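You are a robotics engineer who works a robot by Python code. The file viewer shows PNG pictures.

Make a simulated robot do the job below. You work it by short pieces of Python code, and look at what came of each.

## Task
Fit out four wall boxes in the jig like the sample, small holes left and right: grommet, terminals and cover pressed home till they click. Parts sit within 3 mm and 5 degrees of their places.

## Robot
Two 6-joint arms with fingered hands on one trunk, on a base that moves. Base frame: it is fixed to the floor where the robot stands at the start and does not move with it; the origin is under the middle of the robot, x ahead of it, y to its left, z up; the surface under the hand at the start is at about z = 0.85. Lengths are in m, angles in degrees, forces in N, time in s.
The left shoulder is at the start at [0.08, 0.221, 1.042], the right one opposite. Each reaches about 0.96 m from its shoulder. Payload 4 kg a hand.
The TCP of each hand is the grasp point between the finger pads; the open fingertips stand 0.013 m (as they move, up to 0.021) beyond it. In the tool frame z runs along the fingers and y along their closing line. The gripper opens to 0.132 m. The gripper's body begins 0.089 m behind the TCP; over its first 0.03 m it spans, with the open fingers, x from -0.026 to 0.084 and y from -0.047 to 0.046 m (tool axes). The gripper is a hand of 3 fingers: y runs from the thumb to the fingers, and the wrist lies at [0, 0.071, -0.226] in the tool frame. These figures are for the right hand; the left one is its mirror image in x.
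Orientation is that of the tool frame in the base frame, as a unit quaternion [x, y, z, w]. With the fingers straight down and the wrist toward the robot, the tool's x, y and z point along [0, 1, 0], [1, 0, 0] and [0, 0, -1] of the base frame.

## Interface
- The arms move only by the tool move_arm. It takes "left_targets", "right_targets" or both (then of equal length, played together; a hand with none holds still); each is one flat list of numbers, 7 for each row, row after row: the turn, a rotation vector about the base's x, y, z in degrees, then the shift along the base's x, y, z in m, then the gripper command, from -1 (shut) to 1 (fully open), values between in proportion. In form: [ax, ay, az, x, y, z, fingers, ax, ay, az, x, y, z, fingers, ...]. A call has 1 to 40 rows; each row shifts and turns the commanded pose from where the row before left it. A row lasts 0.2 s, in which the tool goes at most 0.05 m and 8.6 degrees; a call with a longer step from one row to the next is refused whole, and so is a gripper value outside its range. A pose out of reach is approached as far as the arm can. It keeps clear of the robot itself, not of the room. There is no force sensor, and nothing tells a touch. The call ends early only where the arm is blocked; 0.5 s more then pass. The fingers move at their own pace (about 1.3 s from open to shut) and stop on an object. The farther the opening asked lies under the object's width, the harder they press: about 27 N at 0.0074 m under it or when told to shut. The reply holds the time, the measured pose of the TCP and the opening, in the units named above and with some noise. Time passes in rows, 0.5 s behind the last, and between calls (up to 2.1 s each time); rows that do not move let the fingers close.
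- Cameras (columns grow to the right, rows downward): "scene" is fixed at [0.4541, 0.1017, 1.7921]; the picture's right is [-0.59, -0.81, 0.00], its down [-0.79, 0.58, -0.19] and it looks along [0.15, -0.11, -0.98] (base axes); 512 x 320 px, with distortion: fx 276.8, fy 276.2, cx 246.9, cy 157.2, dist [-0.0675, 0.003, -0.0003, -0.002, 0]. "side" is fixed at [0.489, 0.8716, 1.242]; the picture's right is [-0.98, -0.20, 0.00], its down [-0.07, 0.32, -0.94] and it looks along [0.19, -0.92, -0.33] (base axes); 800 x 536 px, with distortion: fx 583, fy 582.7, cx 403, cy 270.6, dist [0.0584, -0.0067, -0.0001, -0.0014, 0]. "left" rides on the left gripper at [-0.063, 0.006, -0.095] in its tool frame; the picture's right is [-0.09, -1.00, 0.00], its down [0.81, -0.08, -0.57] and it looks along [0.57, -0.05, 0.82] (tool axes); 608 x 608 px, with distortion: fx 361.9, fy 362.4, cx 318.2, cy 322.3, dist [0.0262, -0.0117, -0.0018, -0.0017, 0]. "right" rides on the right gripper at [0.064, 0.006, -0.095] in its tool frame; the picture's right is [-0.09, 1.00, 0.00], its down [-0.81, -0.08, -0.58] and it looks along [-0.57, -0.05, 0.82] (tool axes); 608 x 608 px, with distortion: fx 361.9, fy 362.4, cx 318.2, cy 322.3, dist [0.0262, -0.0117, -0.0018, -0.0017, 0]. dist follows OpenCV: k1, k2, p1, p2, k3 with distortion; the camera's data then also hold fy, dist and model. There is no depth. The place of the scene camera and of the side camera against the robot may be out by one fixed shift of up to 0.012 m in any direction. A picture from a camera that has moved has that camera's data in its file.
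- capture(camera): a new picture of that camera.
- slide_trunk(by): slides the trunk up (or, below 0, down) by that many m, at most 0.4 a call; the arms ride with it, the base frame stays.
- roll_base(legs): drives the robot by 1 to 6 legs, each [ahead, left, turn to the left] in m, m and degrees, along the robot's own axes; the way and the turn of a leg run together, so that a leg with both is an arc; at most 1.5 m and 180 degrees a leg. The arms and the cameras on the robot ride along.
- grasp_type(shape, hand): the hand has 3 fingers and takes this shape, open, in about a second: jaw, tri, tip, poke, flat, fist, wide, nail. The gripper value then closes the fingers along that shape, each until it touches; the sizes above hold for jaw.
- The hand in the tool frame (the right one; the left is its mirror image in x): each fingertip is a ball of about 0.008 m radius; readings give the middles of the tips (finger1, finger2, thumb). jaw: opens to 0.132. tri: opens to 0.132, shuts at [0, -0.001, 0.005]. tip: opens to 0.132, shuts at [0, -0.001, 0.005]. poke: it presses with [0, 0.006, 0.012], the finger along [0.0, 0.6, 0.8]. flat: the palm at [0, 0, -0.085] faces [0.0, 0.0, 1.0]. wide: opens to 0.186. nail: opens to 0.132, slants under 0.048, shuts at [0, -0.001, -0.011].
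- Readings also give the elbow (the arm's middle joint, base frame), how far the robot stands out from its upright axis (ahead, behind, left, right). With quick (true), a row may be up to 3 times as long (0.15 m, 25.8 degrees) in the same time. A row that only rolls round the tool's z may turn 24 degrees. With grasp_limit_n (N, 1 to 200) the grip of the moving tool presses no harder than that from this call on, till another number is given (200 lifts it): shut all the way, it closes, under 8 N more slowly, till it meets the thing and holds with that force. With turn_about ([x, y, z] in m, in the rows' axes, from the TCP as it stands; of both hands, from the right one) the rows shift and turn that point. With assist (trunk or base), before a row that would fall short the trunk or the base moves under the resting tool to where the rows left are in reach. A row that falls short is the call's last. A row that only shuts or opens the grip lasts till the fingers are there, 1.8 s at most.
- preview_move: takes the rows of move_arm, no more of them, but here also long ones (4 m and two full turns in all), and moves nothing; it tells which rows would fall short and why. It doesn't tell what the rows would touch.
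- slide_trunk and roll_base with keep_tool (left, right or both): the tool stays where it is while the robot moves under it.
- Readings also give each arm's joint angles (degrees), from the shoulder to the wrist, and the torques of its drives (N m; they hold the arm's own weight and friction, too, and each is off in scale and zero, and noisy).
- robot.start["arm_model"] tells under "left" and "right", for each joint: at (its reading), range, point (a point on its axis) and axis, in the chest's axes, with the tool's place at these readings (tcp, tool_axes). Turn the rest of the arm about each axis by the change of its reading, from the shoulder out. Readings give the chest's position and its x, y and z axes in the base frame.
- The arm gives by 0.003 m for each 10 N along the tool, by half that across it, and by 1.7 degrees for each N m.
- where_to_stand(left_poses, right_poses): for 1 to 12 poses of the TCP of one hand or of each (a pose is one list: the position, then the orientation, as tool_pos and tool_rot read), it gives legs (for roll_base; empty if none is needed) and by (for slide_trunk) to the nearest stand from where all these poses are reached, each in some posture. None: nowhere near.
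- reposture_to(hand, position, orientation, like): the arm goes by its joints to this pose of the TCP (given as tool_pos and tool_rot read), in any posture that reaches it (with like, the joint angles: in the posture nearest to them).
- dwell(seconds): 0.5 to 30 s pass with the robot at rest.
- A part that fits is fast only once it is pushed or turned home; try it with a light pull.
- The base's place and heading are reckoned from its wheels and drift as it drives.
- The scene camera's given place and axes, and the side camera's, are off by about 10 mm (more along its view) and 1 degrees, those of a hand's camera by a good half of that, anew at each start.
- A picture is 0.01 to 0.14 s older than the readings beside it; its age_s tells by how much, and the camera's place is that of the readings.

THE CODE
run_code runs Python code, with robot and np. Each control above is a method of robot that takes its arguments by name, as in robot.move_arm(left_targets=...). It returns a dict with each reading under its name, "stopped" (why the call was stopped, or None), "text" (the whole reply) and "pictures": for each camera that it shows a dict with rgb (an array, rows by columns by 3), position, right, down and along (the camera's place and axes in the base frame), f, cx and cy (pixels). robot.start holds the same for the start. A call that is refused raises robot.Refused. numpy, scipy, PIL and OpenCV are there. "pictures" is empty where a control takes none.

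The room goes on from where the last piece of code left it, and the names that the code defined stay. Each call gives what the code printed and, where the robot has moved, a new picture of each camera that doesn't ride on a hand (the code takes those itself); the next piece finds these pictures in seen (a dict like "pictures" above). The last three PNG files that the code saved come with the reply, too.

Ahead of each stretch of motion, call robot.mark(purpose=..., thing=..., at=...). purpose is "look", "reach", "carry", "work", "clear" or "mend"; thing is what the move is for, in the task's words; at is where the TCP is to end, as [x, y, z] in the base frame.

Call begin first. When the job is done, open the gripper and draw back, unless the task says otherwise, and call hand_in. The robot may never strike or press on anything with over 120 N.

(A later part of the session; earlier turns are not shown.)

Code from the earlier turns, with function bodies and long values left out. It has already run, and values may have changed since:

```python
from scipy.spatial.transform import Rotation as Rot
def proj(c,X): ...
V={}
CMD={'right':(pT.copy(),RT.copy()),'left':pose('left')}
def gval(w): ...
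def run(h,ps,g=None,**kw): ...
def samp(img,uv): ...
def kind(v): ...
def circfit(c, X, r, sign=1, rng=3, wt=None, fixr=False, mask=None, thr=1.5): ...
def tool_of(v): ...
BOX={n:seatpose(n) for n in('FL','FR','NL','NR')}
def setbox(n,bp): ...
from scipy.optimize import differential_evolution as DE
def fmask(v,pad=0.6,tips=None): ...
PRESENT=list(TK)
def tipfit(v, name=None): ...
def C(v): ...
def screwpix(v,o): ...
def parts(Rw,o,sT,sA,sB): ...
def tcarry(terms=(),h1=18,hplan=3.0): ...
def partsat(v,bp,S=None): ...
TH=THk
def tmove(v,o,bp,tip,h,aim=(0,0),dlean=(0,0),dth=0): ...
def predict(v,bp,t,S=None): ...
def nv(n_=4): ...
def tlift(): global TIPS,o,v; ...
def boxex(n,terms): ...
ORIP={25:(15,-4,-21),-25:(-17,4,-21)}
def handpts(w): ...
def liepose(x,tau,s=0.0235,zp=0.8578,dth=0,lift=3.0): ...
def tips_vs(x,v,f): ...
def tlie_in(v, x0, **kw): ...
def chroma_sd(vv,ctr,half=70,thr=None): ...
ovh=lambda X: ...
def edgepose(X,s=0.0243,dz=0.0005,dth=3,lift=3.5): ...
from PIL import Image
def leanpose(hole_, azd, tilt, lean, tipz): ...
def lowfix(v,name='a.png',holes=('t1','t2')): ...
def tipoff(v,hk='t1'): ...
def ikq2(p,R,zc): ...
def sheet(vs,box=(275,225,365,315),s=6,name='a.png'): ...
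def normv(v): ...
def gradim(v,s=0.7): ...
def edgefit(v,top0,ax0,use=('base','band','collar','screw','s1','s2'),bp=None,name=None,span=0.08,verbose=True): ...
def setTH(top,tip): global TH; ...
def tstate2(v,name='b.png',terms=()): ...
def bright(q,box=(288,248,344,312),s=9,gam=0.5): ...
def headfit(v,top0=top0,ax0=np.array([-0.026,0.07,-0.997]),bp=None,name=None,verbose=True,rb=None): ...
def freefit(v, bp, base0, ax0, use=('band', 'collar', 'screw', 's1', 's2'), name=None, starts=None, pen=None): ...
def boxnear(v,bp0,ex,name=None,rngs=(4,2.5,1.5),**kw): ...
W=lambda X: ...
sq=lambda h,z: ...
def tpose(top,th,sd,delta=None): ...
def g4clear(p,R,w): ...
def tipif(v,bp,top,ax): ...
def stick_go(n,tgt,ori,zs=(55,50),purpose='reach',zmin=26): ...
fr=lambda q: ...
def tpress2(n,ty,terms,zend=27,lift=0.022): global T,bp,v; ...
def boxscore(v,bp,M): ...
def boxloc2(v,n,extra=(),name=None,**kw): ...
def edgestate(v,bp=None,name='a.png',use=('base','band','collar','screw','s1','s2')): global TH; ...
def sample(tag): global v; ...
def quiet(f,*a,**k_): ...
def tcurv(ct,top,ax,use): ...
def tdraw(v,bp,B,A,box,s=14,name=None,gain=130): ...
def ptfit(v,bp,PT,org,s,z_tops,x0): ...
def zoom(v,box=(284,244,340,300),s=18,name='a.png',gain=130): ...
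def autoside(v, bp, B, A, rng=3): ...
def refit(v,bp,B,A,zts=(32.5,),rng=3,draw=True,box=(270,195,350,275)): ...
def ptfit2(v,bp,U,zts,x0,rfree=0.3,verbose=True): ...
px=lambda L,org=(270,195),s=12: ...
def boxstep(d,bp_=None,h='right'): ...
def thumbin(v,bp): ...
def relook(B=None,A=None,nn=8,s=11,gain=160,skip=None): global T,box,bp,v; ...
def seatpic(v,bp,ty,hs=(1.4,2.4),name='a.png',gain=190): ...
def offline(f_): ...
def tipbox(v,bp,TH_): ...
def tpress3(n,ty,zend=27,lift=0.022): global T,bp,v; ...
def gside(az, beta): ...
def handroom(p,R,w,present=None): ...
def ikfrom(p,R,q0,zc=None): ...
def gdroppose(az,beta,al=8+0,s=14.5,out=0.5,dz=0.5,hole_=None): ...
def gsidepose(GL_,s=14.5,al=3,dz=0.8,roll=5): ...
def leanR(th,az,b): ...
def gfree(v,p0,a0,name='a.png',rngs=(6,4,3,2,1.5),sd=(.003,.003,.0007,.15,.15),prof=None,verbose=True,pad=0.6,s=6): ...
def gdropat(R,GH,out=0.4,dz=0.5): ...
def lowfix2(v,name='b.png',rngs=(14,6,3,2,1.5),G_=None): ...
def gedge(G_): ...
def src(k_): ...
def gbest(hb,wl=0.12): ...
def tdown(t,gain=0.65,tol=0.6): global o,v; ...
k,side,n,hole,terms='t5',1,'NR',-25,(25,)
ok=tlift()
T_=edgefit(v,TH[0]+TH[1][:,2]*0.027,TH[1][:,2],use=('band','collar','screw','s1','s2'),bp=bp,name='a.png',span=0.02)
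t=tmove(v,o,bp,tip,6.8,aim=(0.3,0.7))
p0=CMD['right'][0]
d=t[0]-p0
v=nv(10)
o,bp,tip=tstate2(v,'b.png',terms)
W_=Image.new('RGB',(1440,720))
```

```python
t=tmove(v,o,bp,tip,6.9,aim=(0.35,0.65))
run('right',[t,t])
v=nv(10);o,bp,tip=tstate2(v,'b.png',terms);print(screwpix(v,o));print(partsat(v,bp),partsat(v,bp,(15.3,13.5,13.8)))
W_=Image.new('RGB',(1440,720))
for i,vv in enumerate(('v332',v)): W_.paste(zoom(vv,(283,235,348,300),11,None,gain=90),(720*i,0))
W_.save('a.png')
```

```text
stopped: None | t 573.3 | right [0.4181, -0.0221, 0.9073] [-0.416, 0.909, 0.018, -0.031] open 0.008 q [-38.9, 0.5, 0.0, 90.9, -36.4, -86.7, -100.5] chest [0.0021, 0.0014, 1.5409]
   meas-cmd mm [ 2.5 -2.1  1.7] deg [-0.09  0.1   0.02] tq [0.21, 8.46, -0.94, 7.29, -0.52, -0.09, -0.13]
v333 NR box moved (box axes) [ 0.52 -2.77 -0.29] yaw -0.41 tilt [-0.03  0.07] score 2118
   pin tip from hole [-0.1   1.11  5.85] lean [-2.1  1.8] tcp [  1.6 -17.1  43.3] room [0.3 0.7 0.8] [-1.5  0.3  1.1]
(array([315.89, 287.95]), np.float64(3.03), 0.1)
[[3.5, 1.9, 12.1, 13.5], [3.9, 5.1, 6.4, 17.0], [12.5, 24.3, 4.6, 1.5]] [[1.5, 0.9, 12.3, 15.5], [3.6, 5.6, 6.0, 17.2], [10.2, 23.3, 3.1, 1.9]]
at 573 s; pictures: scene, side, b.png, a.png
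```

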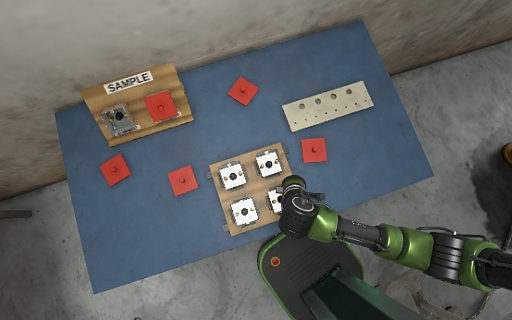

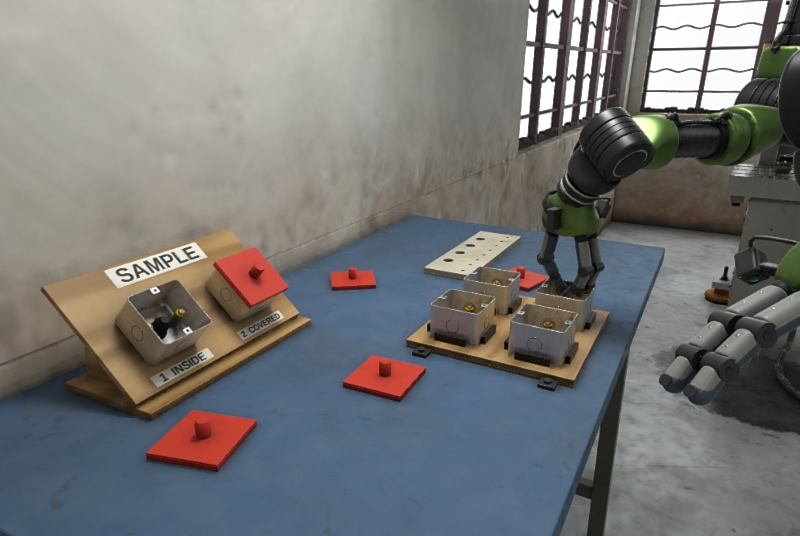

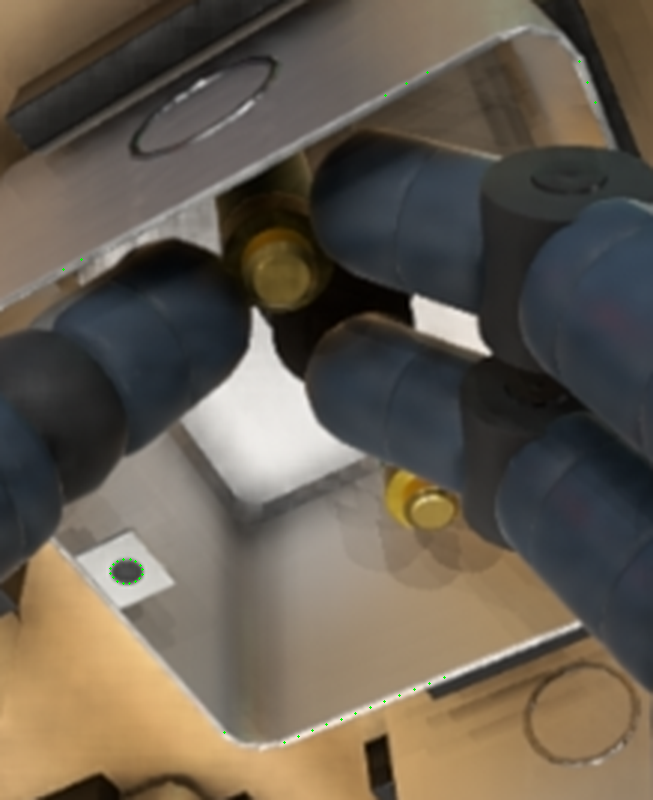

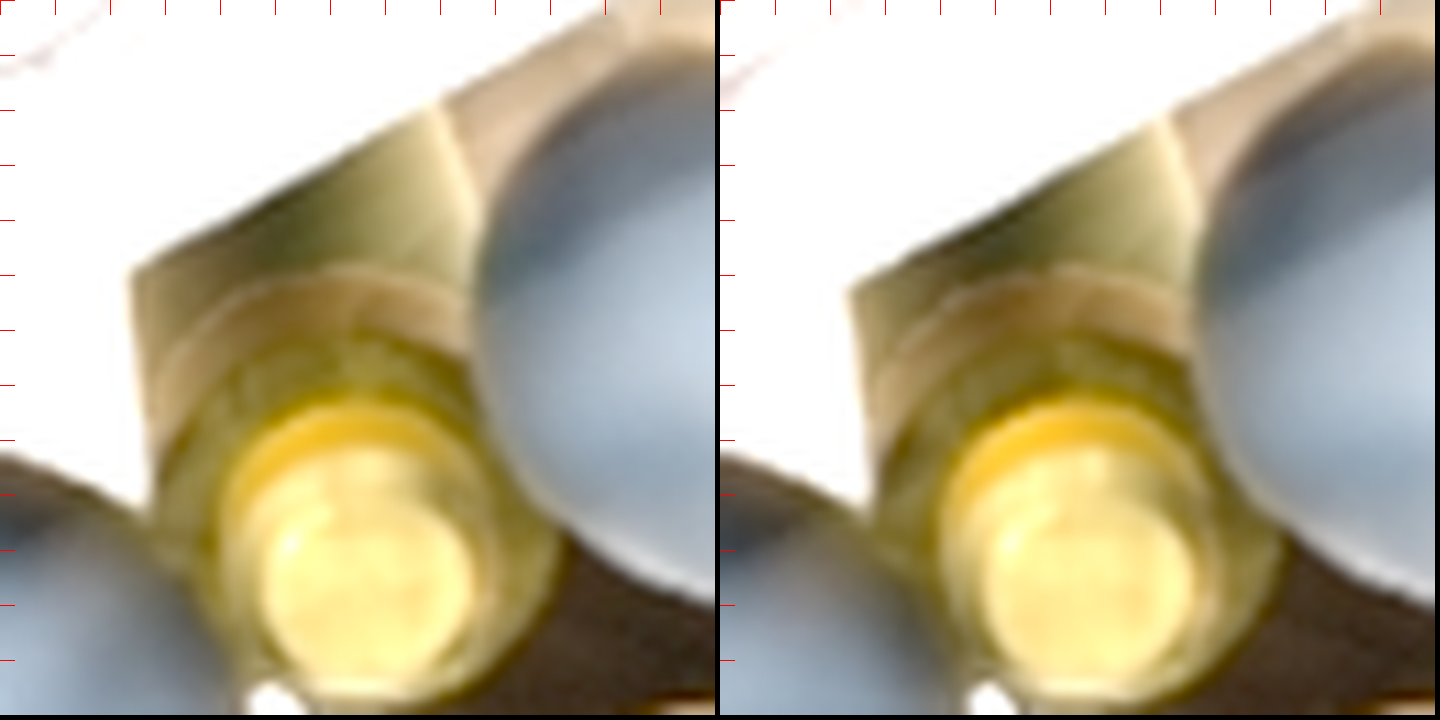

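```python
tp,tR=tool_of(v);Rb,ob=bp[1].T@tR,bp[1].T@(tp-bp[0])*1000;tipt=TH[0]*1000-6*TH[1][:,2]
def cand(x,h,aim=(0.35,0.65)):
    Q=Rot.from_rotvec(np.radians([-x[2],x[1],0])).as_matrix()@Rot.from_rotvec(np.radians(x[0])*(Rb@TH[1][:,2])).as_matrix();R=Q@Rb
    return R,np.array([aim[0],hole+aim[1],h+1.25])-R@tipt
MM=np.array([[1.6,2.0,1.5,0.5],[3.3,2.0,2.0,0.7],[3.3,2.0,2.0,0.7]])
for h in (6.5,7.2,8):
    def sc(x):
        R,o_=cand(x,h);ln=np.degrees(np.arccos((R@TH[1][:,2])[2]));return -(parts(R,o_,15.0,13.4,13.0)-MM).min()+0.12*max(ln,2)
    r=DE(sc,[(-3,8),(-2,2),(-2,2)],seed=0,maxiter=25,popsize=8,tol=1e-3,polish=False);R,o_=cand(r.x,h)
    print(h,r.x.round(1),np.degrees((R@TH[1][:,2])[:2]).round(1),(parts(R,o_,15.0,13.4,13.0)-MM).min(1).round(1),parts(R,o_,15.0,13.4,13.0).round(1).tolist())
```

```text
6.5 [ 3.8 -0.6 -0.4] [-2.7  1.4] [0.4 0.4 0.6] [[2.0, 2.4, 11.5, 15.4], [3.7, 3.9, 8.3, 18.6], [9.3, 25.6, 2.6, 2.7]]
7.2 [ 3.2 -0.6  0.2] [-2.7  2. ] [0.8 0.8 1.1] [[2.4, 2.8, 11.3, 15.5], [4.1, 4.4, 7.9, 18.5], [9.8, 25.0, 3.1, 3.1]]
8 [ 3.7 -0.5  0.3] [-2.7  2.1] [1.3 1.3 1.4] [[2.9, 3.3, 11.1, 15.7], [4.6, 4.3, 8.4, 18.9], [10.0, 25.3, 3.4, 3.9]]
at 573 s; pictures: none, as the robot has not moved
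```

```python
t=tmove(v,o,bp,tip,7.5,aim=(0.3,0.7),dlean=(-0.5,0),dth=3.3)
run('right',[t,t])
v=nv(10);o,bp,tip=tstate2(v,'b.png',terms);print(screwpix(v,o));print(partsat(v,bp),partsat(v,bp,(15.0,13.4,13.0)))
W_=Image.new('RGB',(1440,720))
for i,vv in enumerate(('v333',v)): W_.paste(zoom(vv,(283,235,348,300),11,None,gain=90),(720*i,0))
W_.save('a.png')
```

```text
stopped: None | t 574.0 | right [0.4177, -0.0245, 0.9091] [-0.442, 0.897, 0.013, -0.03] open 0.008 q [-39.0, 0.0, 0.0, 91.7, -36.7, -85.0, -103.1] chest [0.0019, 0.0012, 1.5409]
   meas-cmd mm [ 2.4 -4.3  1.9] deg [-0.19  0.07  0.02] tq [-0.18, 7.47, -1.62, 7.58, -0.52, 0.21, 0.0]
v334 NR box moved (box axes) [ 0.76 -3.44  0.58] yaw -0.41 tilt [0.01 0.07] score 2035
   pin tip from hole [1.47 0.58 7.84] lean [-2.7  2. ] tcp [  2.5 -17.4  45.2] room [0.8 2.1 2.7] [-1.2  2.   2. ]
(array([315.76, 287.75]), np.float64(3.04), 0.08)
[[3.8, 3.8, 11.0, 14.7], [5.8, 3.9, 8.9, 18.2], [12.8, 25.7, 5.4, 3.4]] [[2.0, 2.9, 11.0, 16.4], [5.4, 4.3, 8.4, 18.4], [11.0, 25.3, 4.3, 3.6]]
at 574 s; pictures: scene, side, b.png, a.png
```

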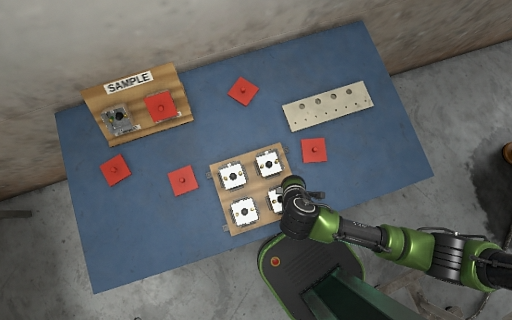

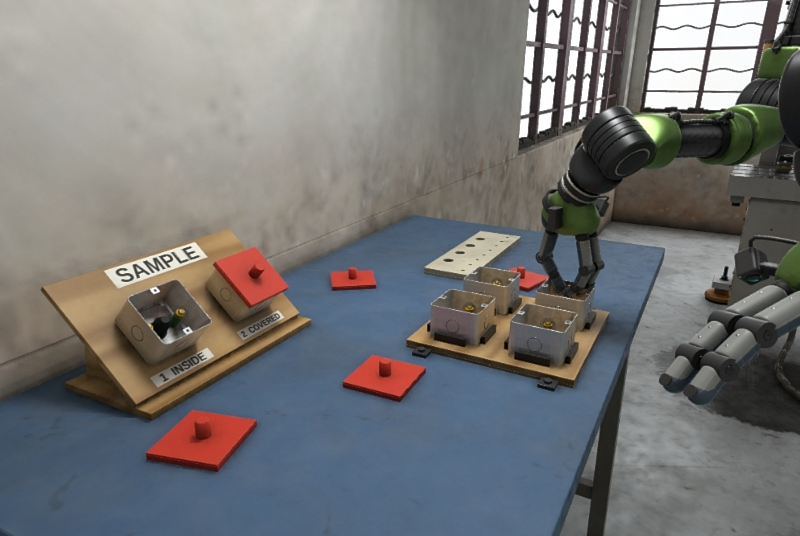

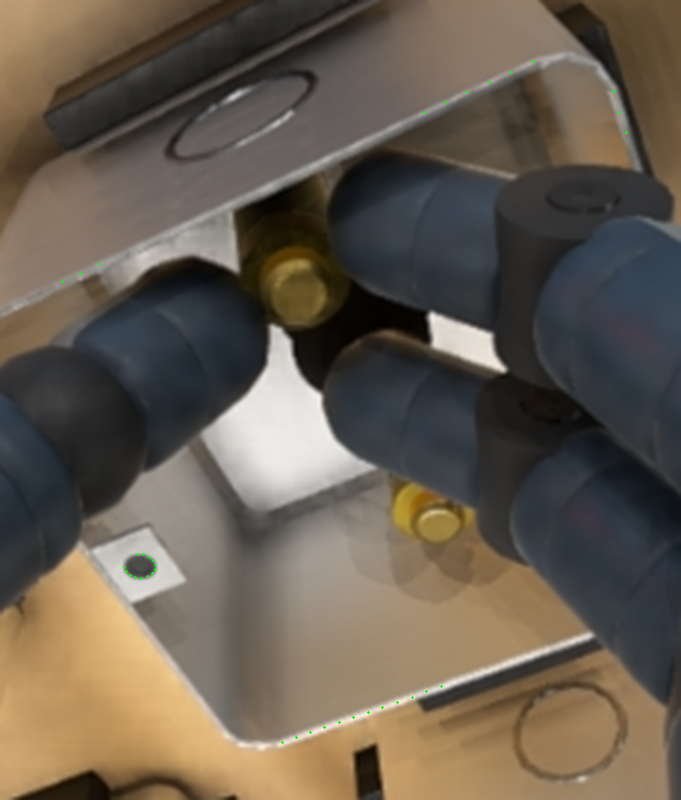

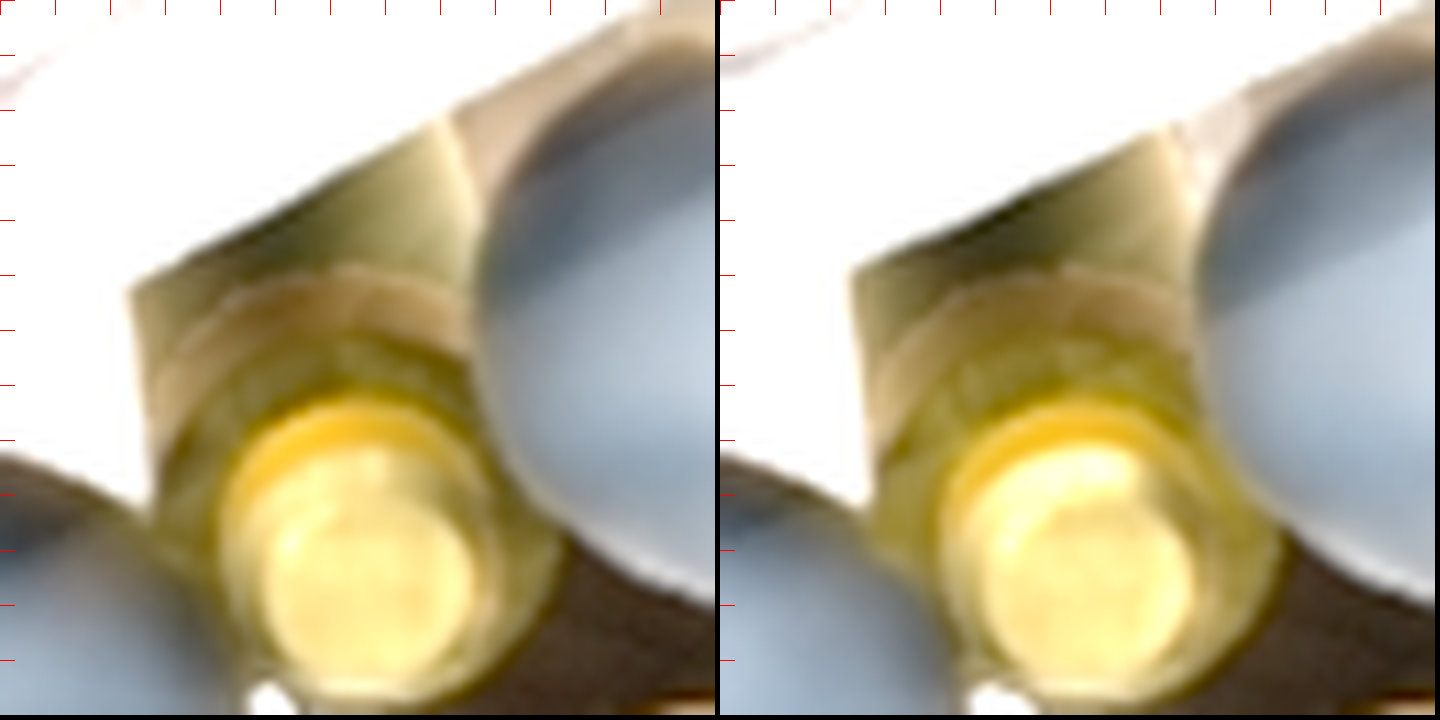

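```python
t=tmove(v,o,bp,tip,7.3,aim=(0.5,0.6))
run('right',[t,t])
v=nv(10);o,bp,tip=tstate2(v,'b.png',terms);print(screwpix(v,o));print(partsat(v,bp),partsat(v,bp,(15.0,13.4,13.0)))
```

```text
stopped: None | t 574.5 | right [0.4167, -0.0236, 0.9093] [-0.441, 0.897, 0.013, -0.029] open 0.008 q [-39.2, -0.2, 0.0, 91.8, -36.7, -85.0, -102.9] chest [0.0021, 0.0013, 1.5409]
   meas-cmd mm [ 2.3 -3.8  2.6] deg [-0.15 -0.03 -0.08] tq [-0.43, 7.95, -0.96, 7.03, -0.42, 0.01, 0.07]
v335 NR box moved (box axes) [ 0.7  -2.55  0.39] yaw -0.55 tilt [-0.    0.05] score 1964
   pin tip from hole [-0.01  0.19  7.12] lean [-2.8  2. ] tcp [  0.9 -17.8  44.5] room [1.7 1.  1.7] [-0.5  0.3  0.2]
(array([315.79, 287.84]), np.float64(3.04), 0.1)
[[4.7, 3.3, 11.8, 13.9], [4.2, 3.5, 8.7, 18.8], [11.1, 25.3, 3.7, 2.7]] [[2.7, 2.4, 11.8, 15.6], [3.7, 3.9, 8.4, 19.1], [9.3, 25.6, 2.7, 3.2]]
at 575 s; pictures: scene, side, b.png
```

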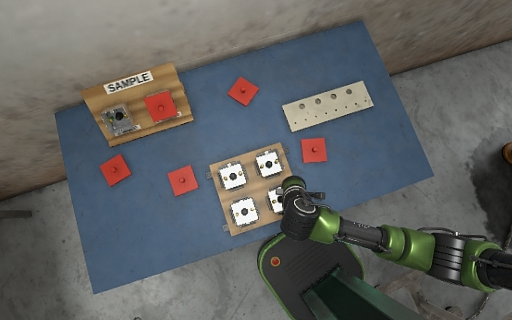

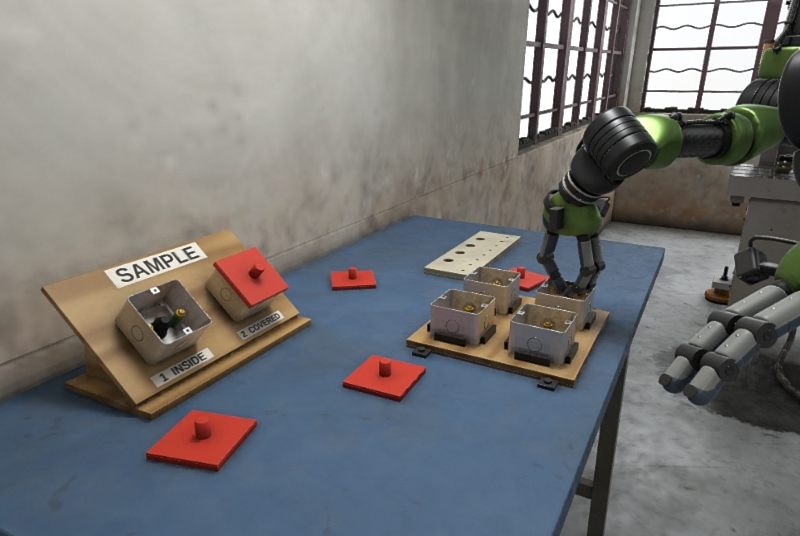

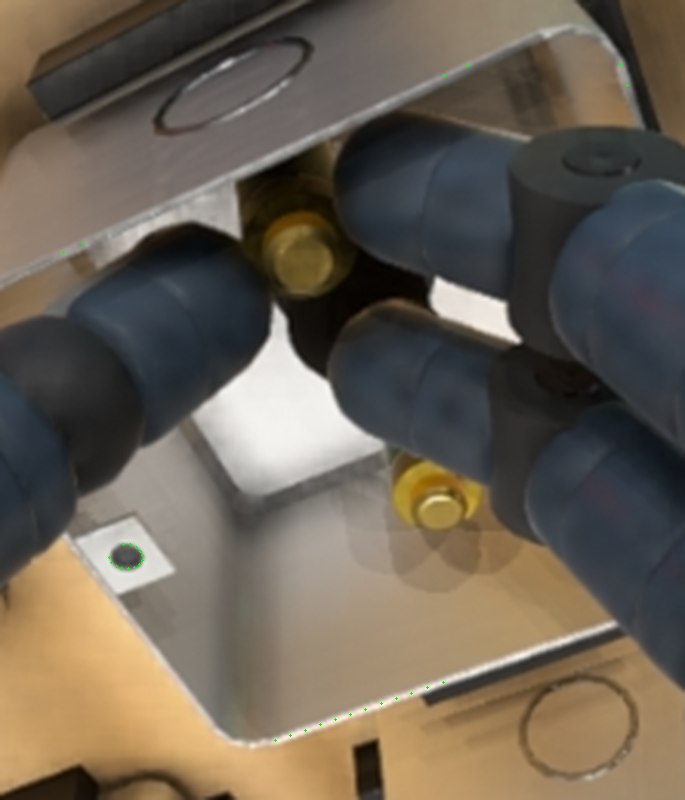

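```python
robot.mark(purpose='clear',thing='terminal',at=list(map(float,CMD['right'][0])))
vprev=v
run('right',[CMD['right']],gval(0.0120))
v=nv(12);f_=tipfit(v);o,bp,tip=tstate2(v,'b.png',terms);print(screwpix(v,o))
W_=Image.new('RGB',(1440,780))
for i,vv in enumerate((vprev,v)): W_.paste(zoom(vv,(283,235,348,305),11,None,gain=90),(720*i,0))
W_.save('a.png')
T_=edgefit(v,TH[0]+TH[1][:,2]*0.027,TH[1][:,2],use=('band','collar','screw','s1','s2'),bp=bp,span=0.04);print(tipbox(v,bp,T_))
T0=edgefit(vprev,TH[0]+TH[1][:,2]*0.027,TH[1][:,2],use=('band','collar','screw','s1','s2'),bp=bp,span=0.04);print(tipbox(v,bp,T0))
```

```text
stopped: None | t 575.2 | right [0.4168, -0.0235, 0.9095] [-0.442, 0.896, 0.014, -0.029] open 0.0117 q [-39.2, -0.2, 0.0, 91.8, -36.7, -85.0, -103.0] chest [0.0021, 0.0013, 1.5409]
   meas-cmd mm [ 2.4 -3.7  2.8] deg [-0.04  0.02  0.07] tq [-0.17, 7.53, -1.28, 6.7, -0.4, 0.06, -0.03]
   tips A,B,T (y,z) [[13.64, 3.99], [11.48, 5.75], [-14.15, 3.5]] read [ 12.5  11.3 -14.3]
v336 NR box moved (box axes) [ 0.82 -2.49  0.32] yaw -0.46 tilt [-0.    0.07] score 2208
   pin tip from hole [-0.15  0.27  7.28] lean [-2.7  1.9] tcp [  0.8 -17.7  44.7] room [1.7 1.1 1.8] [-0.3  0.3  0.2]
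None
v336 top [ 6.16 -0.62  3.48] axis [ 0.019  0.103 -0.994] tip [ 5.53 -4.03 36.3 ] score 163.1 {'band': 25, 'collar': 33, 'screw': 48, 's1': 9, 's2': 2}
(array([ 0.58, -0.  ,  7.23]), array([-2.5,  2.1]))
v335 top [6.27 0.28 3.48] axis [ 0.014  0.119 -0.993] tip [ 5.82 -3.66 36.24] score 144.1 {'band': 23, 'collar': 25, 'screw': 39, 's1': 5, 's2': 0}
(array([ 0.13, -0.14,  7.32]), array([-3.3,  2.7]))
at 575 s; pictures: scene, side, b.png, a.png
```

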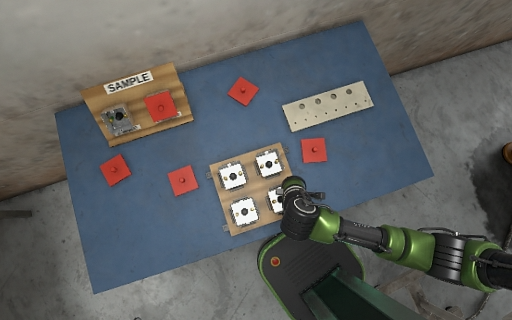

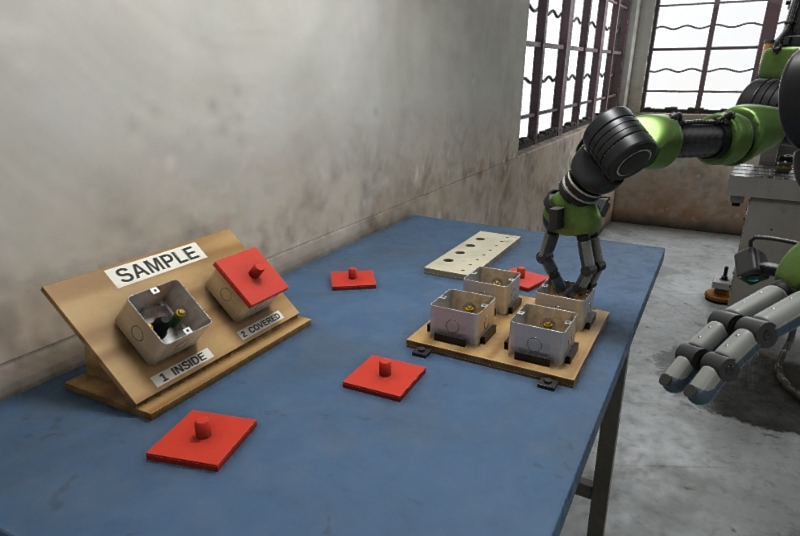

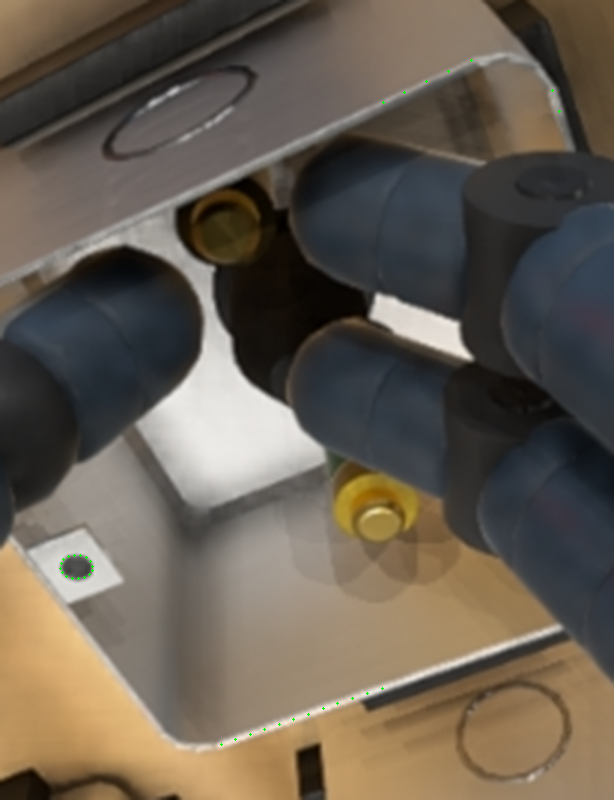

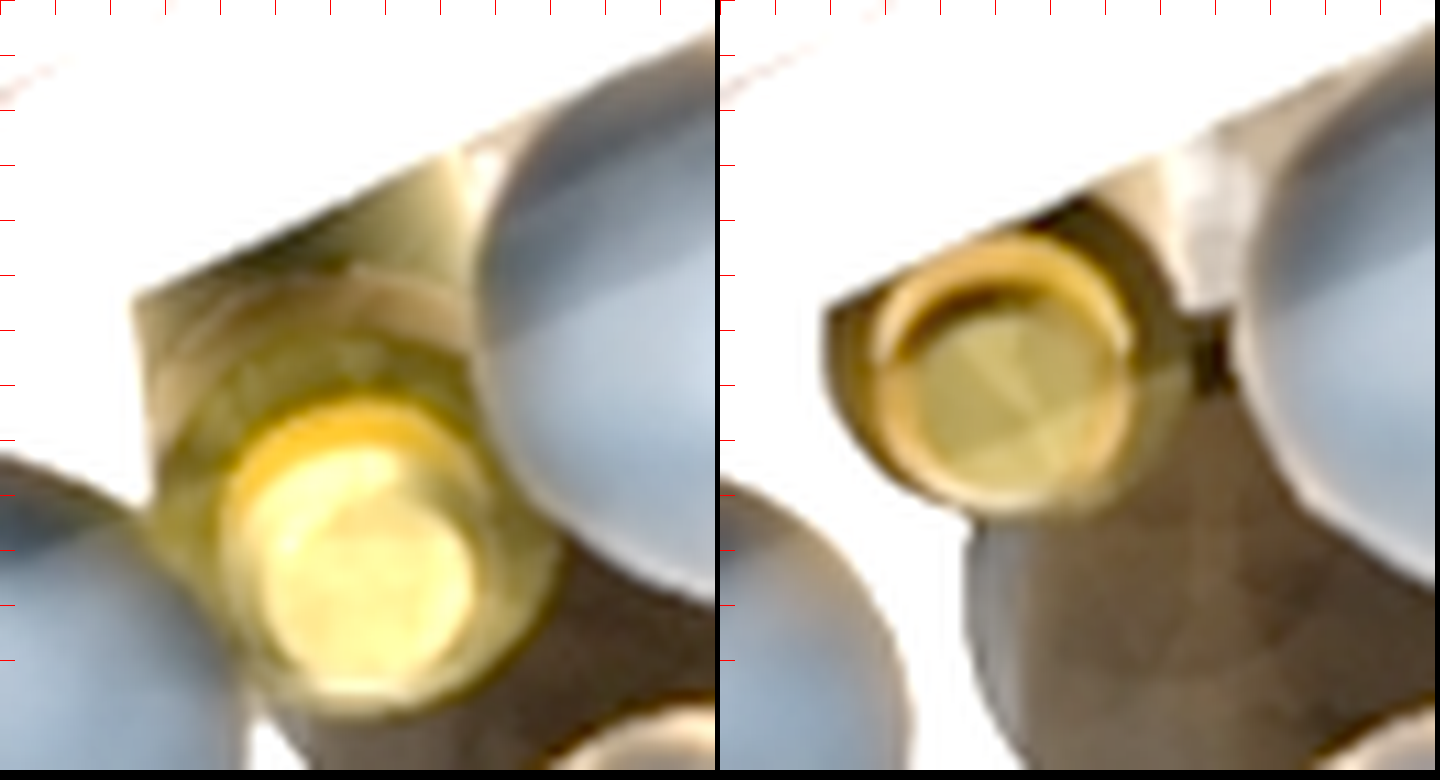

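```python
m=proj(C(v),bp[0]+bp[1]@np.array([0,hole/1000,.028]))[0].astype(int);box=tuple(int(q) for q in np.r_[m-40,m+40])
tdraw(v,bp,np.array([0,hole,2.4]),np.array([0,0,1.]),box,9,'c.png',gain=150)
r_=circfit(C(v),bp[0]+bp[1]@np.array([0,-.025,0.0024+0.0265]),0.0041,-1,4,thr=2);print(r_[:4] if r_ else None, proj(C(v),bp[0]+bp[1]@np.array([0,-.025,0.0024+0.0285])))
```

```text
(array([308.4237, 268.862 ]), np.float64(0.004492328257436322), 0.2919147766465984, np.float64(0.8541666666666666)) [[307.6856 268.2188]]
at 575 s; pictures: c.png
```

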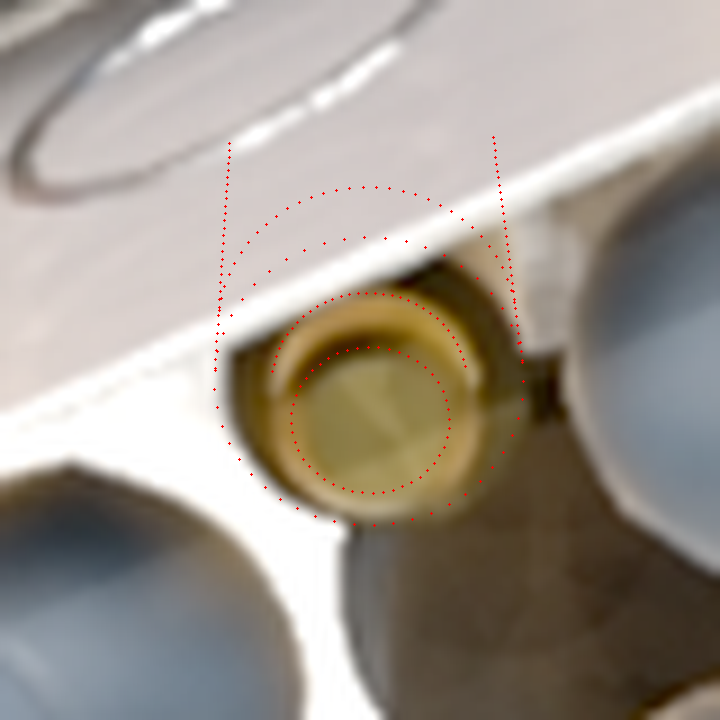

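```python
setbox(n,bp)
stick_go(n,(0,-24.0),ORIP[-25])
v=nv(8);bp=boxloc2(v,n,boxex(n,(25,-25)),'b.png',skip=('hL','hR'));T=thumbin(v,bp);print(T.round(2))
seatpic(v,bp,-25,gain=150)
```

```text
12 [ 5.9  5.2 12.7 14.5 15.7 16.1 13.2  9.3]
ik err 0.0000 min [ -40.   -0.   92.  -37.  -99. -111.] max [ -38.    0.  101.  -19.  -85. -102.]
stopped: None | t 578.4 | right [0.3614, 0.0078, 0.9446] [-0.452, 0.873, 0.144, -0.114] open 0.1315 q [-37.9, -0.2, 0.0, 99.0, -19.6, -96.2, -110.9] chest [0.002, 0.0016, 1.5409]
   meas-cmd mm [ 3.2 -4.   0.6] deg [-0.07 -0.19  0.18] tq [0.52, 7.69, -1.22, 5.84, -0.43, -0.13, -0.07]
v337 NR box moved (box axes) [ 0.21 -0.55 -0.22] yaw -0.38 tilt [0.04 0.05] score 2435
[  2.78 -26.27  51.68]
at 578 s; pictures: scene, side, b.png, a.png
```

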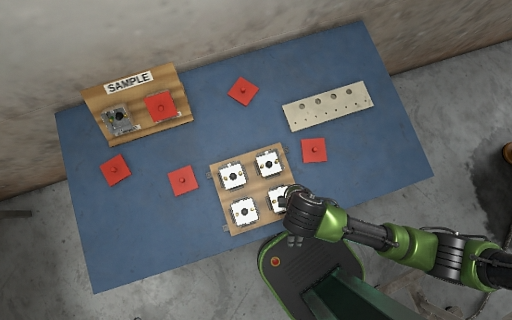

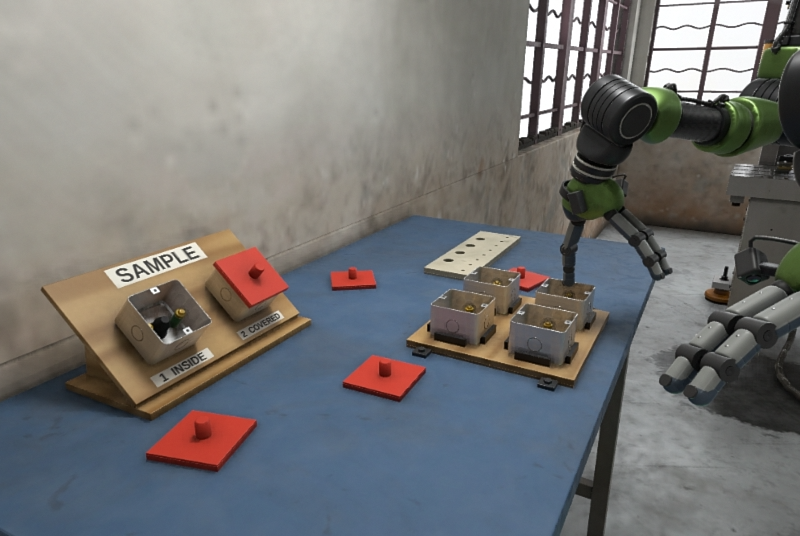

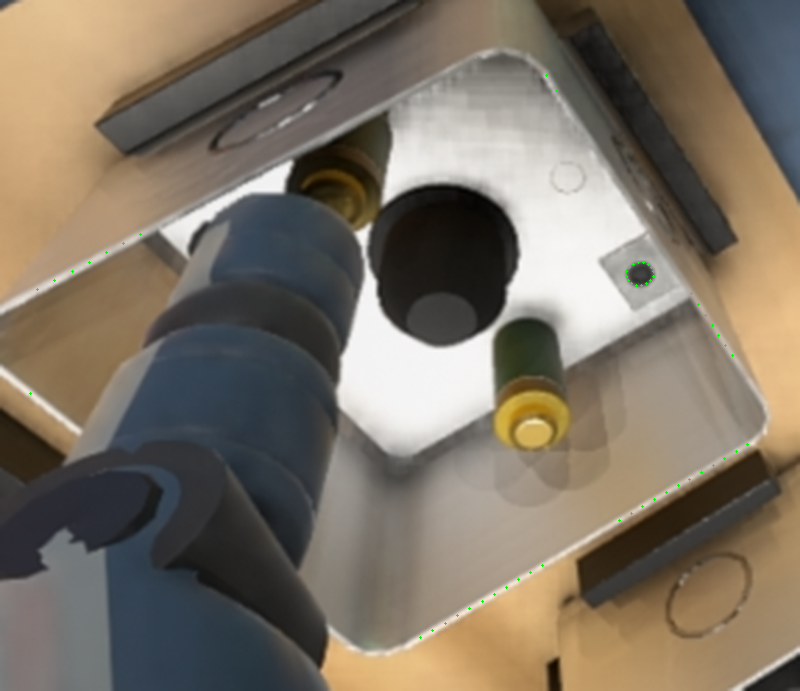

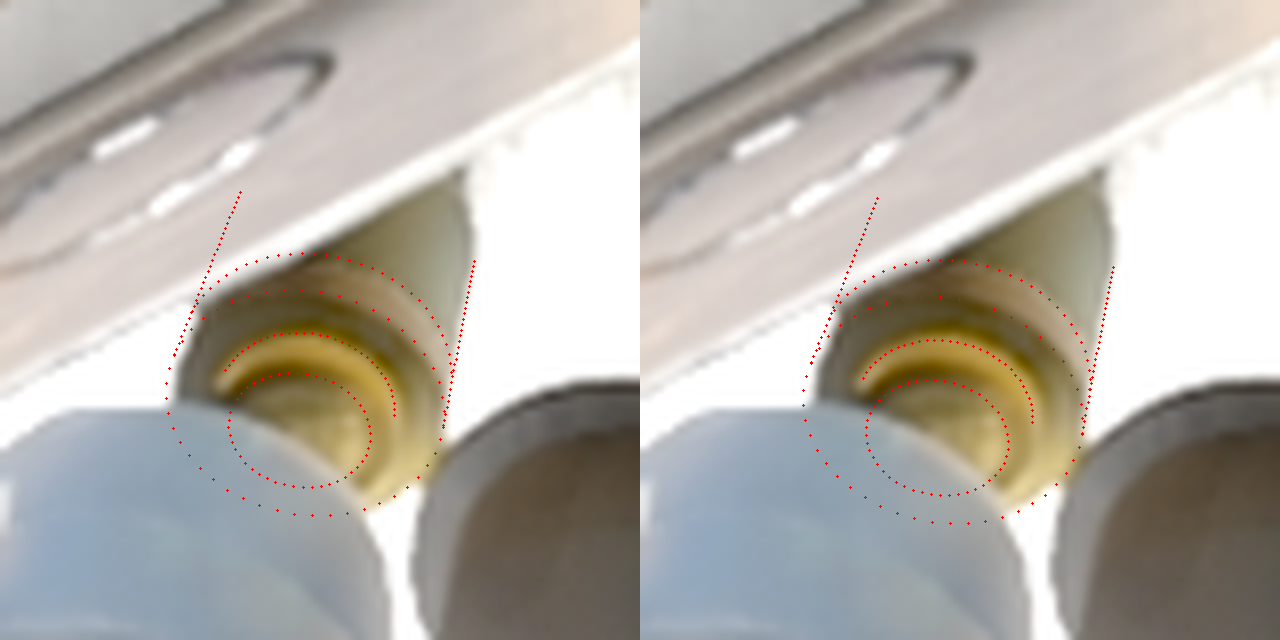

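```python
tpress3(n,-25,lift=0.025)
```

```text
stopped: None | t 580.1 | right [0.3591, 0.0131, 0.9277] [-0.451, 0.877, 0.128, -0.104] open 0.1315 q [-39.7, -0.4, 0.0, 96.3, -21.7, -93.4, -107.9] chest [-0.0004, 0.0016, 1.5415]
   meas-cmd mm [ 5.4 -2.7  8.4] deg [-1.23 -2.05 -0.08] tq [-0.81, 1.62, -0.94, -0.22, 1.28, 0.41, 0.13]
force [ 1.8123 -4.6078 19.3942]
v338 NR box moved (box axes) [-0.16 -1.92  0.33] yaw -0.01 tilt [0.1  0.82] score 2317
   thumb [  0.66 -23.36  35.87]
stopped: None | t 581.1 | right [0.357, 0.0103, 0.9471] [-0.452, 0.873, 0.144, -0.115] open 0.132 q [-38.5, -0.4, 0.0, 99.4, -19.7, -96.7, -110.3] chest [0.0, 0.0002, 1.5396]
   meas-cmd mm [ 1.  -4.   2.8] deg [-0.12 -0.09  0.19] tq [0.11, 8.47, -1.11, 6.77, -0.06, -0.09, -0.06]
v339 NR box moved (box axes) [-0.35 -0.15  0.73] yaw 0.01 tilt [0.05 0.23] score 2279
   thumb [ -1.57 -25.46  52.48]
at 581 s; pictures: scene, side, b.png, a.png
```

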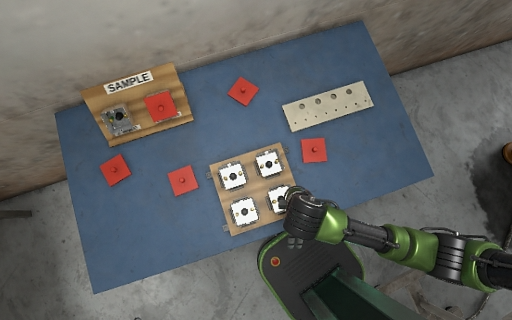

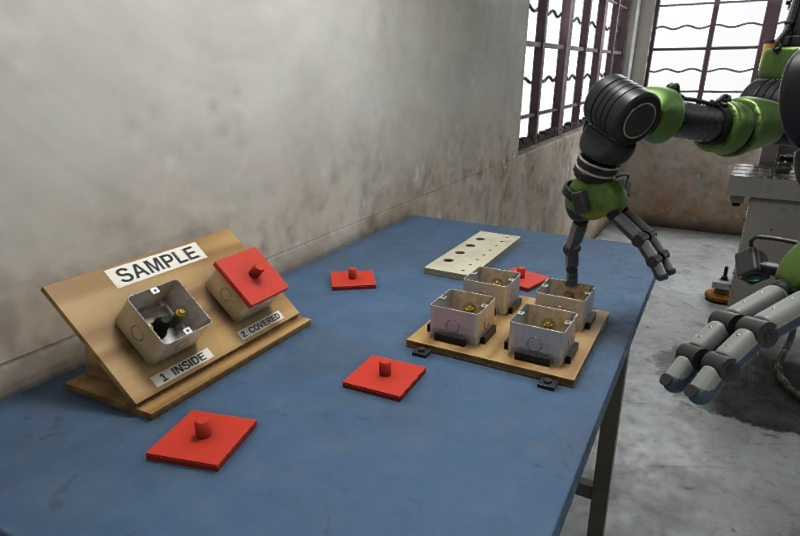

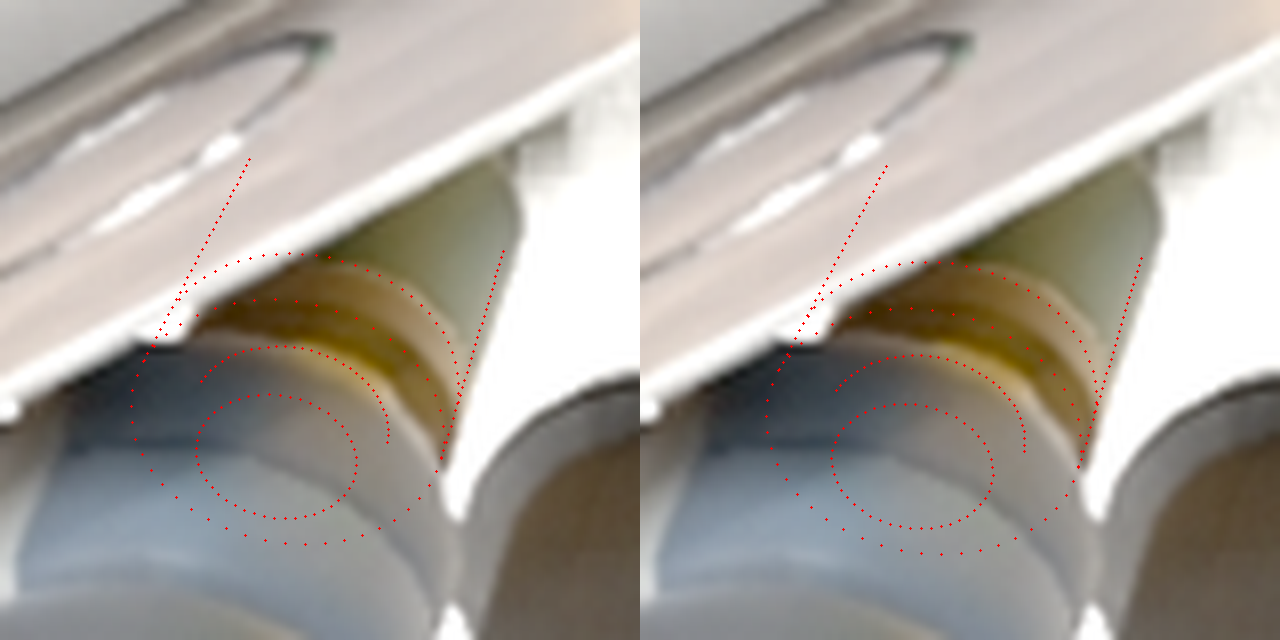

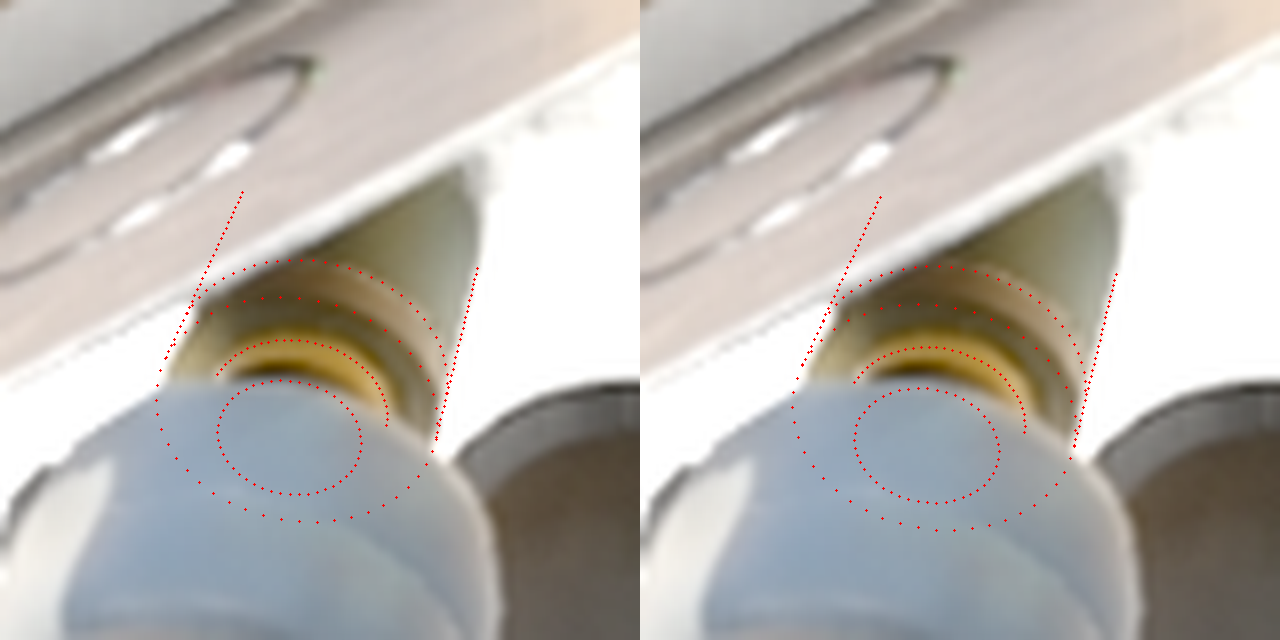

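```python
setbox(n,bp)
cands={}
for vv in V:
    try:
        if kind(vv)!='right' or V[vv]['read']['right_opening']<0.12: continue
        tp,tR=tool_of(vv)
    except Exception: continue
    for nn_ in BOX:
        q=BOX[nn_][1].T@(tp+tR@np.array([0,-0.0749,0.004])-BOX[nn_][0])*1000
        if abs(q[0])<12 and abs(abs(q[1])-25)<16 and q[2]<70: cands.setdefault((nn_,int(np.sign(q[1]))),[]).append((vv,q.round().astype(int).tolist()))
for k_,L in cands.items(): print(k_,L)
```

```text
('FR', 1) [('v31', [-7, 28, 46]), ('v32', [-2, 12, 30]), ('v224', [4, 25, 51]), ('v225', [2, 26, 44]), ('v226', [1, 22, 45]), ('v227', [1, 21, 41]), ('v228', [1, 21, 41]), ('v229', [-1, 26, 49]), ('v230', [2, 27, 38]), ('v231', [0, 26, 50])]
('FR', -1) [('v33', [10, -23, 40]), ('v34', [1, -11, 23]), ('v35', [2, -13, 21]), ('v36', [3, -13, 18]), ('v37', [0, -13, 14]), ('v260', [3, -11, 52]), ('v261', [-1, -11, 40]), ('v262', [0, -21, 39]), ('v263', [-1, -23, 49]), ('v264', [0, -24, 36]), ('v265', [-1, -25, 49])]
('FL', 1) [('v156', [-2, 22, 48]), ('v157', [5, 25, 38]), ('v158', [0, 24, 49])]
('FL', -1) [('v209', [-1, -17, 40]), ('v210', [1, -27, 38]), ('v211', [-1, -27, 51])]
('NL', 1) [('v275', [2, 24, 51]), ('v276', [-1, 26, 38]), ('v277', [1, 25, 48])]
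('NL', -1) [('v291', [3, -25, 51]), ('v292', [1, -24, 37]), ('v293', [-1, -25, 52])]
('NR', 1) [('v321', [2, 23, 52]), ('v322', [1, 27, 37]), ('v323', [0, 27, 48])]
('NR', -1) [('v337', [3, -27, 51]), ('v338', [1, -25, 37]), ('v339', [-2, -25, 53])]
at 581 s; pictures: none, as the robot has not moved
```

```python
def seatscan(vv,nn_,ty,bp_=None):
    global n
    keep=n;n=nn_
    try: b_=bp_ or boxloc2(vv,nn_,boxex(nn_,(25,-25)),None,skip=('hL','hR'))
    finally: n=keep
    c=C(vv);gx,gy=gradim(vv);M=fmask(vv,2.0);cb=b_[1].T@(c['position']-b_[0]);hs=np.arange(0,4.01,0.1);out={}
    side_=np.array([-(ty/1000-cb[1]),0-cb[0],0.]);side_/=np.linalg.norm(side_)
    for key in ('band','collar','boss'):
        S=np.zeros((len(hs),5));OKm=None
        for i,h in enumerate(hs):
            for j,sx in enumerate((-.4,-.2,0,.2,.4)):
                top=b_[0]+b_[1]@(np.array([0,ty,h+27])+side_*sx)/1000;X=tcurv(c,top,b_[1][:,2],(key,))[key][0]
                if key=='collar': X=np.r_[X[-9:],X[:10]]
                else: X=X[4:-4]
                uv=proj(c,X);tn=np.gradient(uv,axis=0);nr=np.c_[tn[:,1],-tn[:,0]];nr/=np.linalg.norm(nr,axis=1,keepdims=True)
                if OKm is None:
                    Xq=(X-b_[0])@b_[1];Y=Xq+(cb-Xq)*((0.049-Xq[:,2])/(cb[2]-Xq[:,2]))[:,None];OKm=np.abs(Y[:,:2]).max(1)<0.0350
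                g=samp(gx,uv)*nr[:,:1]+samp(gy,uv)*nr[:,1:]
                w={'band':np.array([1,-.7,-.3]),'collar':np.array([0.3,0.3,-1]),'boss':np.array([1,.3,-.5])}[key]
                S[i,j]=np.abs((g@w)[OKm].sum())
        i,j=np.unravel_index(S.argmax(),S.shape);out[key]=round(float(hs[i]),1)
    return out,b_
RES={}
for nn_,ty,vs_ in (('FL',-25,('v211',)),('FR',-25,('v263','v265')),('NL',-25,('v291','v293')),('NR',-25,('v337','v339')),('FL',25,('v156','v158')),('FR',25,('v229','v231')),('NL',25,('v275','v277')),('NR',25,('v321','v323'))):
    for vv in vs_:
        r_,b_=seatscan(vv,nn_,ty);RES[vv]=b_;print('      ',nn_,ty,vv,r_, seatscan(vv,nn_,25,b_)[0] if ty<0 else '')
seatpic('v211',RES['v211'],-25,gain=150)
```

```text
v211 FL box moved (box axes) [-0.18 -2.35  1.18] yaw -0.21 tilt [0.06 0.11] score 2441
       FL -25 v211 {'band': 1.8, 'collar': 1.0, 'boss': 0.4} {'band': 1.9, 'collar': 0.0, 'boss': 3.5}
v263 FR box moved (box axes) [-0.74 -0.45  0.56] yaw -0.12 tilt [0.09 0.13] score 2605
       FR -25 v263 {'band': 3.8, 'collar': 2.6, 'boss': 1.9} {'band': 1.9, 'collar': 4.0, 'boss': 3.9}
v265 FR box moved (box axes) [ 0.02  0.05 -0.24] yaw 0.00 tilt [0.05 0.09] score 2497
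       FR -25 v265 {'band': 2.4, 'collar': 1.0, 'boss': 0.1} {'band': 2.0, 'collar': 4.0, 'boss': 3.9}
v291 NL box moved (box axes) [-0.3   0.17 -0.7 ] yaw 0.33 tilt [-0.01  0.32] score 2575
       NL -25 v291 {'band': 2.6, 'collar': 1.5, 'boss': 1.4} {'band': 1.9, 'collar': 4.0, 'boss': 3.8}
v293 NL box moved (box axes) [-0.02  0.12 -1.01] yaw 0.00 tilt [0.03 0.14] score 2554
       NL -25 v293 {'band': 1.4, 'collar': 1.1, 'boss': 0.4} {'band': 1.9, 'collar': 4.0, 'boss': 3.7}
v337 NR box moved (box axes) [ 0.55 -0.4  -0.22] yaw -0.39 tilt [0.05 0.05] score 2435
       NR -25 v337 {'band': 3.2, 'collar': 2.0, 'boss': 1.1} {'band': 1.9, 'collar': 4.0, 'boss': 3.9}
v339 NR box moved (box axes) [0.01 0.08 0.65] yaw 0.00 tilt [0.04 0.18] score 2279
       NR -25 v339 {'band': 2.2, 'collar': 1.3, 'boss': 0.2} {'band': 2.4, 'collar': 4.0, 'boss': 4.0}
v156 FL box moved (box axes) [-1.   -0.19 -1.01] yaw -0.10 tilt [-0.02  0.01] score 1691
       FL 25 v156 {'band': 2.8, 'collar': 2.2, 'boss': 1.9} 
v158 FL box moved (box axes) [-0.78 -0.51 -1.36] yaw -0.10 tilt [-0.04  0.03] score 1734
       FL 25 v158 {'band': 1.7, 'collar': 1.0, 'boss': 0.8} 
v229 FR box moved (box axes) [ 1.63  1.78 -1.05] yaw 0.41 tilt [-0.04  0.03] score 1597
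       FR 25 v229 {'band': 2.8, 'collar': 2.1, 'boss': 2.0} 
v231 FR box moved (box axes) [-0.35  1.52 -0.36] yaw 0.31 tilt [0.03 0.08] score 1741
       FR 25 v231 {'band': 1.7, 'collar': 1.0, 'boss': 0.8} 
v275 NL box moved (box axes) [ 0.22  0.55 -0.81] yaw 0.58 tilt [-0.03  0.06] score 1767
       NL 25 v275 {'band': 2.7, 'collar': 2.1, 'boss': 1.7} 
v277 NL box moved (box axes) [ 1.12  0.98 -1.01] yaw 0.46 tilt [-0.04  0.03] score 2082
       NL 25 v277 {'band': 1.6, 'collar': 1.0, 'boss': 0.7} 
v321 NR box moved (box axes) [ 0.56  1.79 -0.01] yaw 0.42 tilt [-0.01  0.03] score 1668
       NR 25 v321 {'band': 2.8, 'collar': 2.1, 'boss': 1.7} 
v323 NR box moved (box axes) [-0.52  2.66 -0.29] yaw 0.45 tilt [-0.01  0.03] score 1738
       NR 25 v323 {'band': 1.4, 'collar': 0.9, 'boss': 0.6}
at 581 s; pictures: a.png
```

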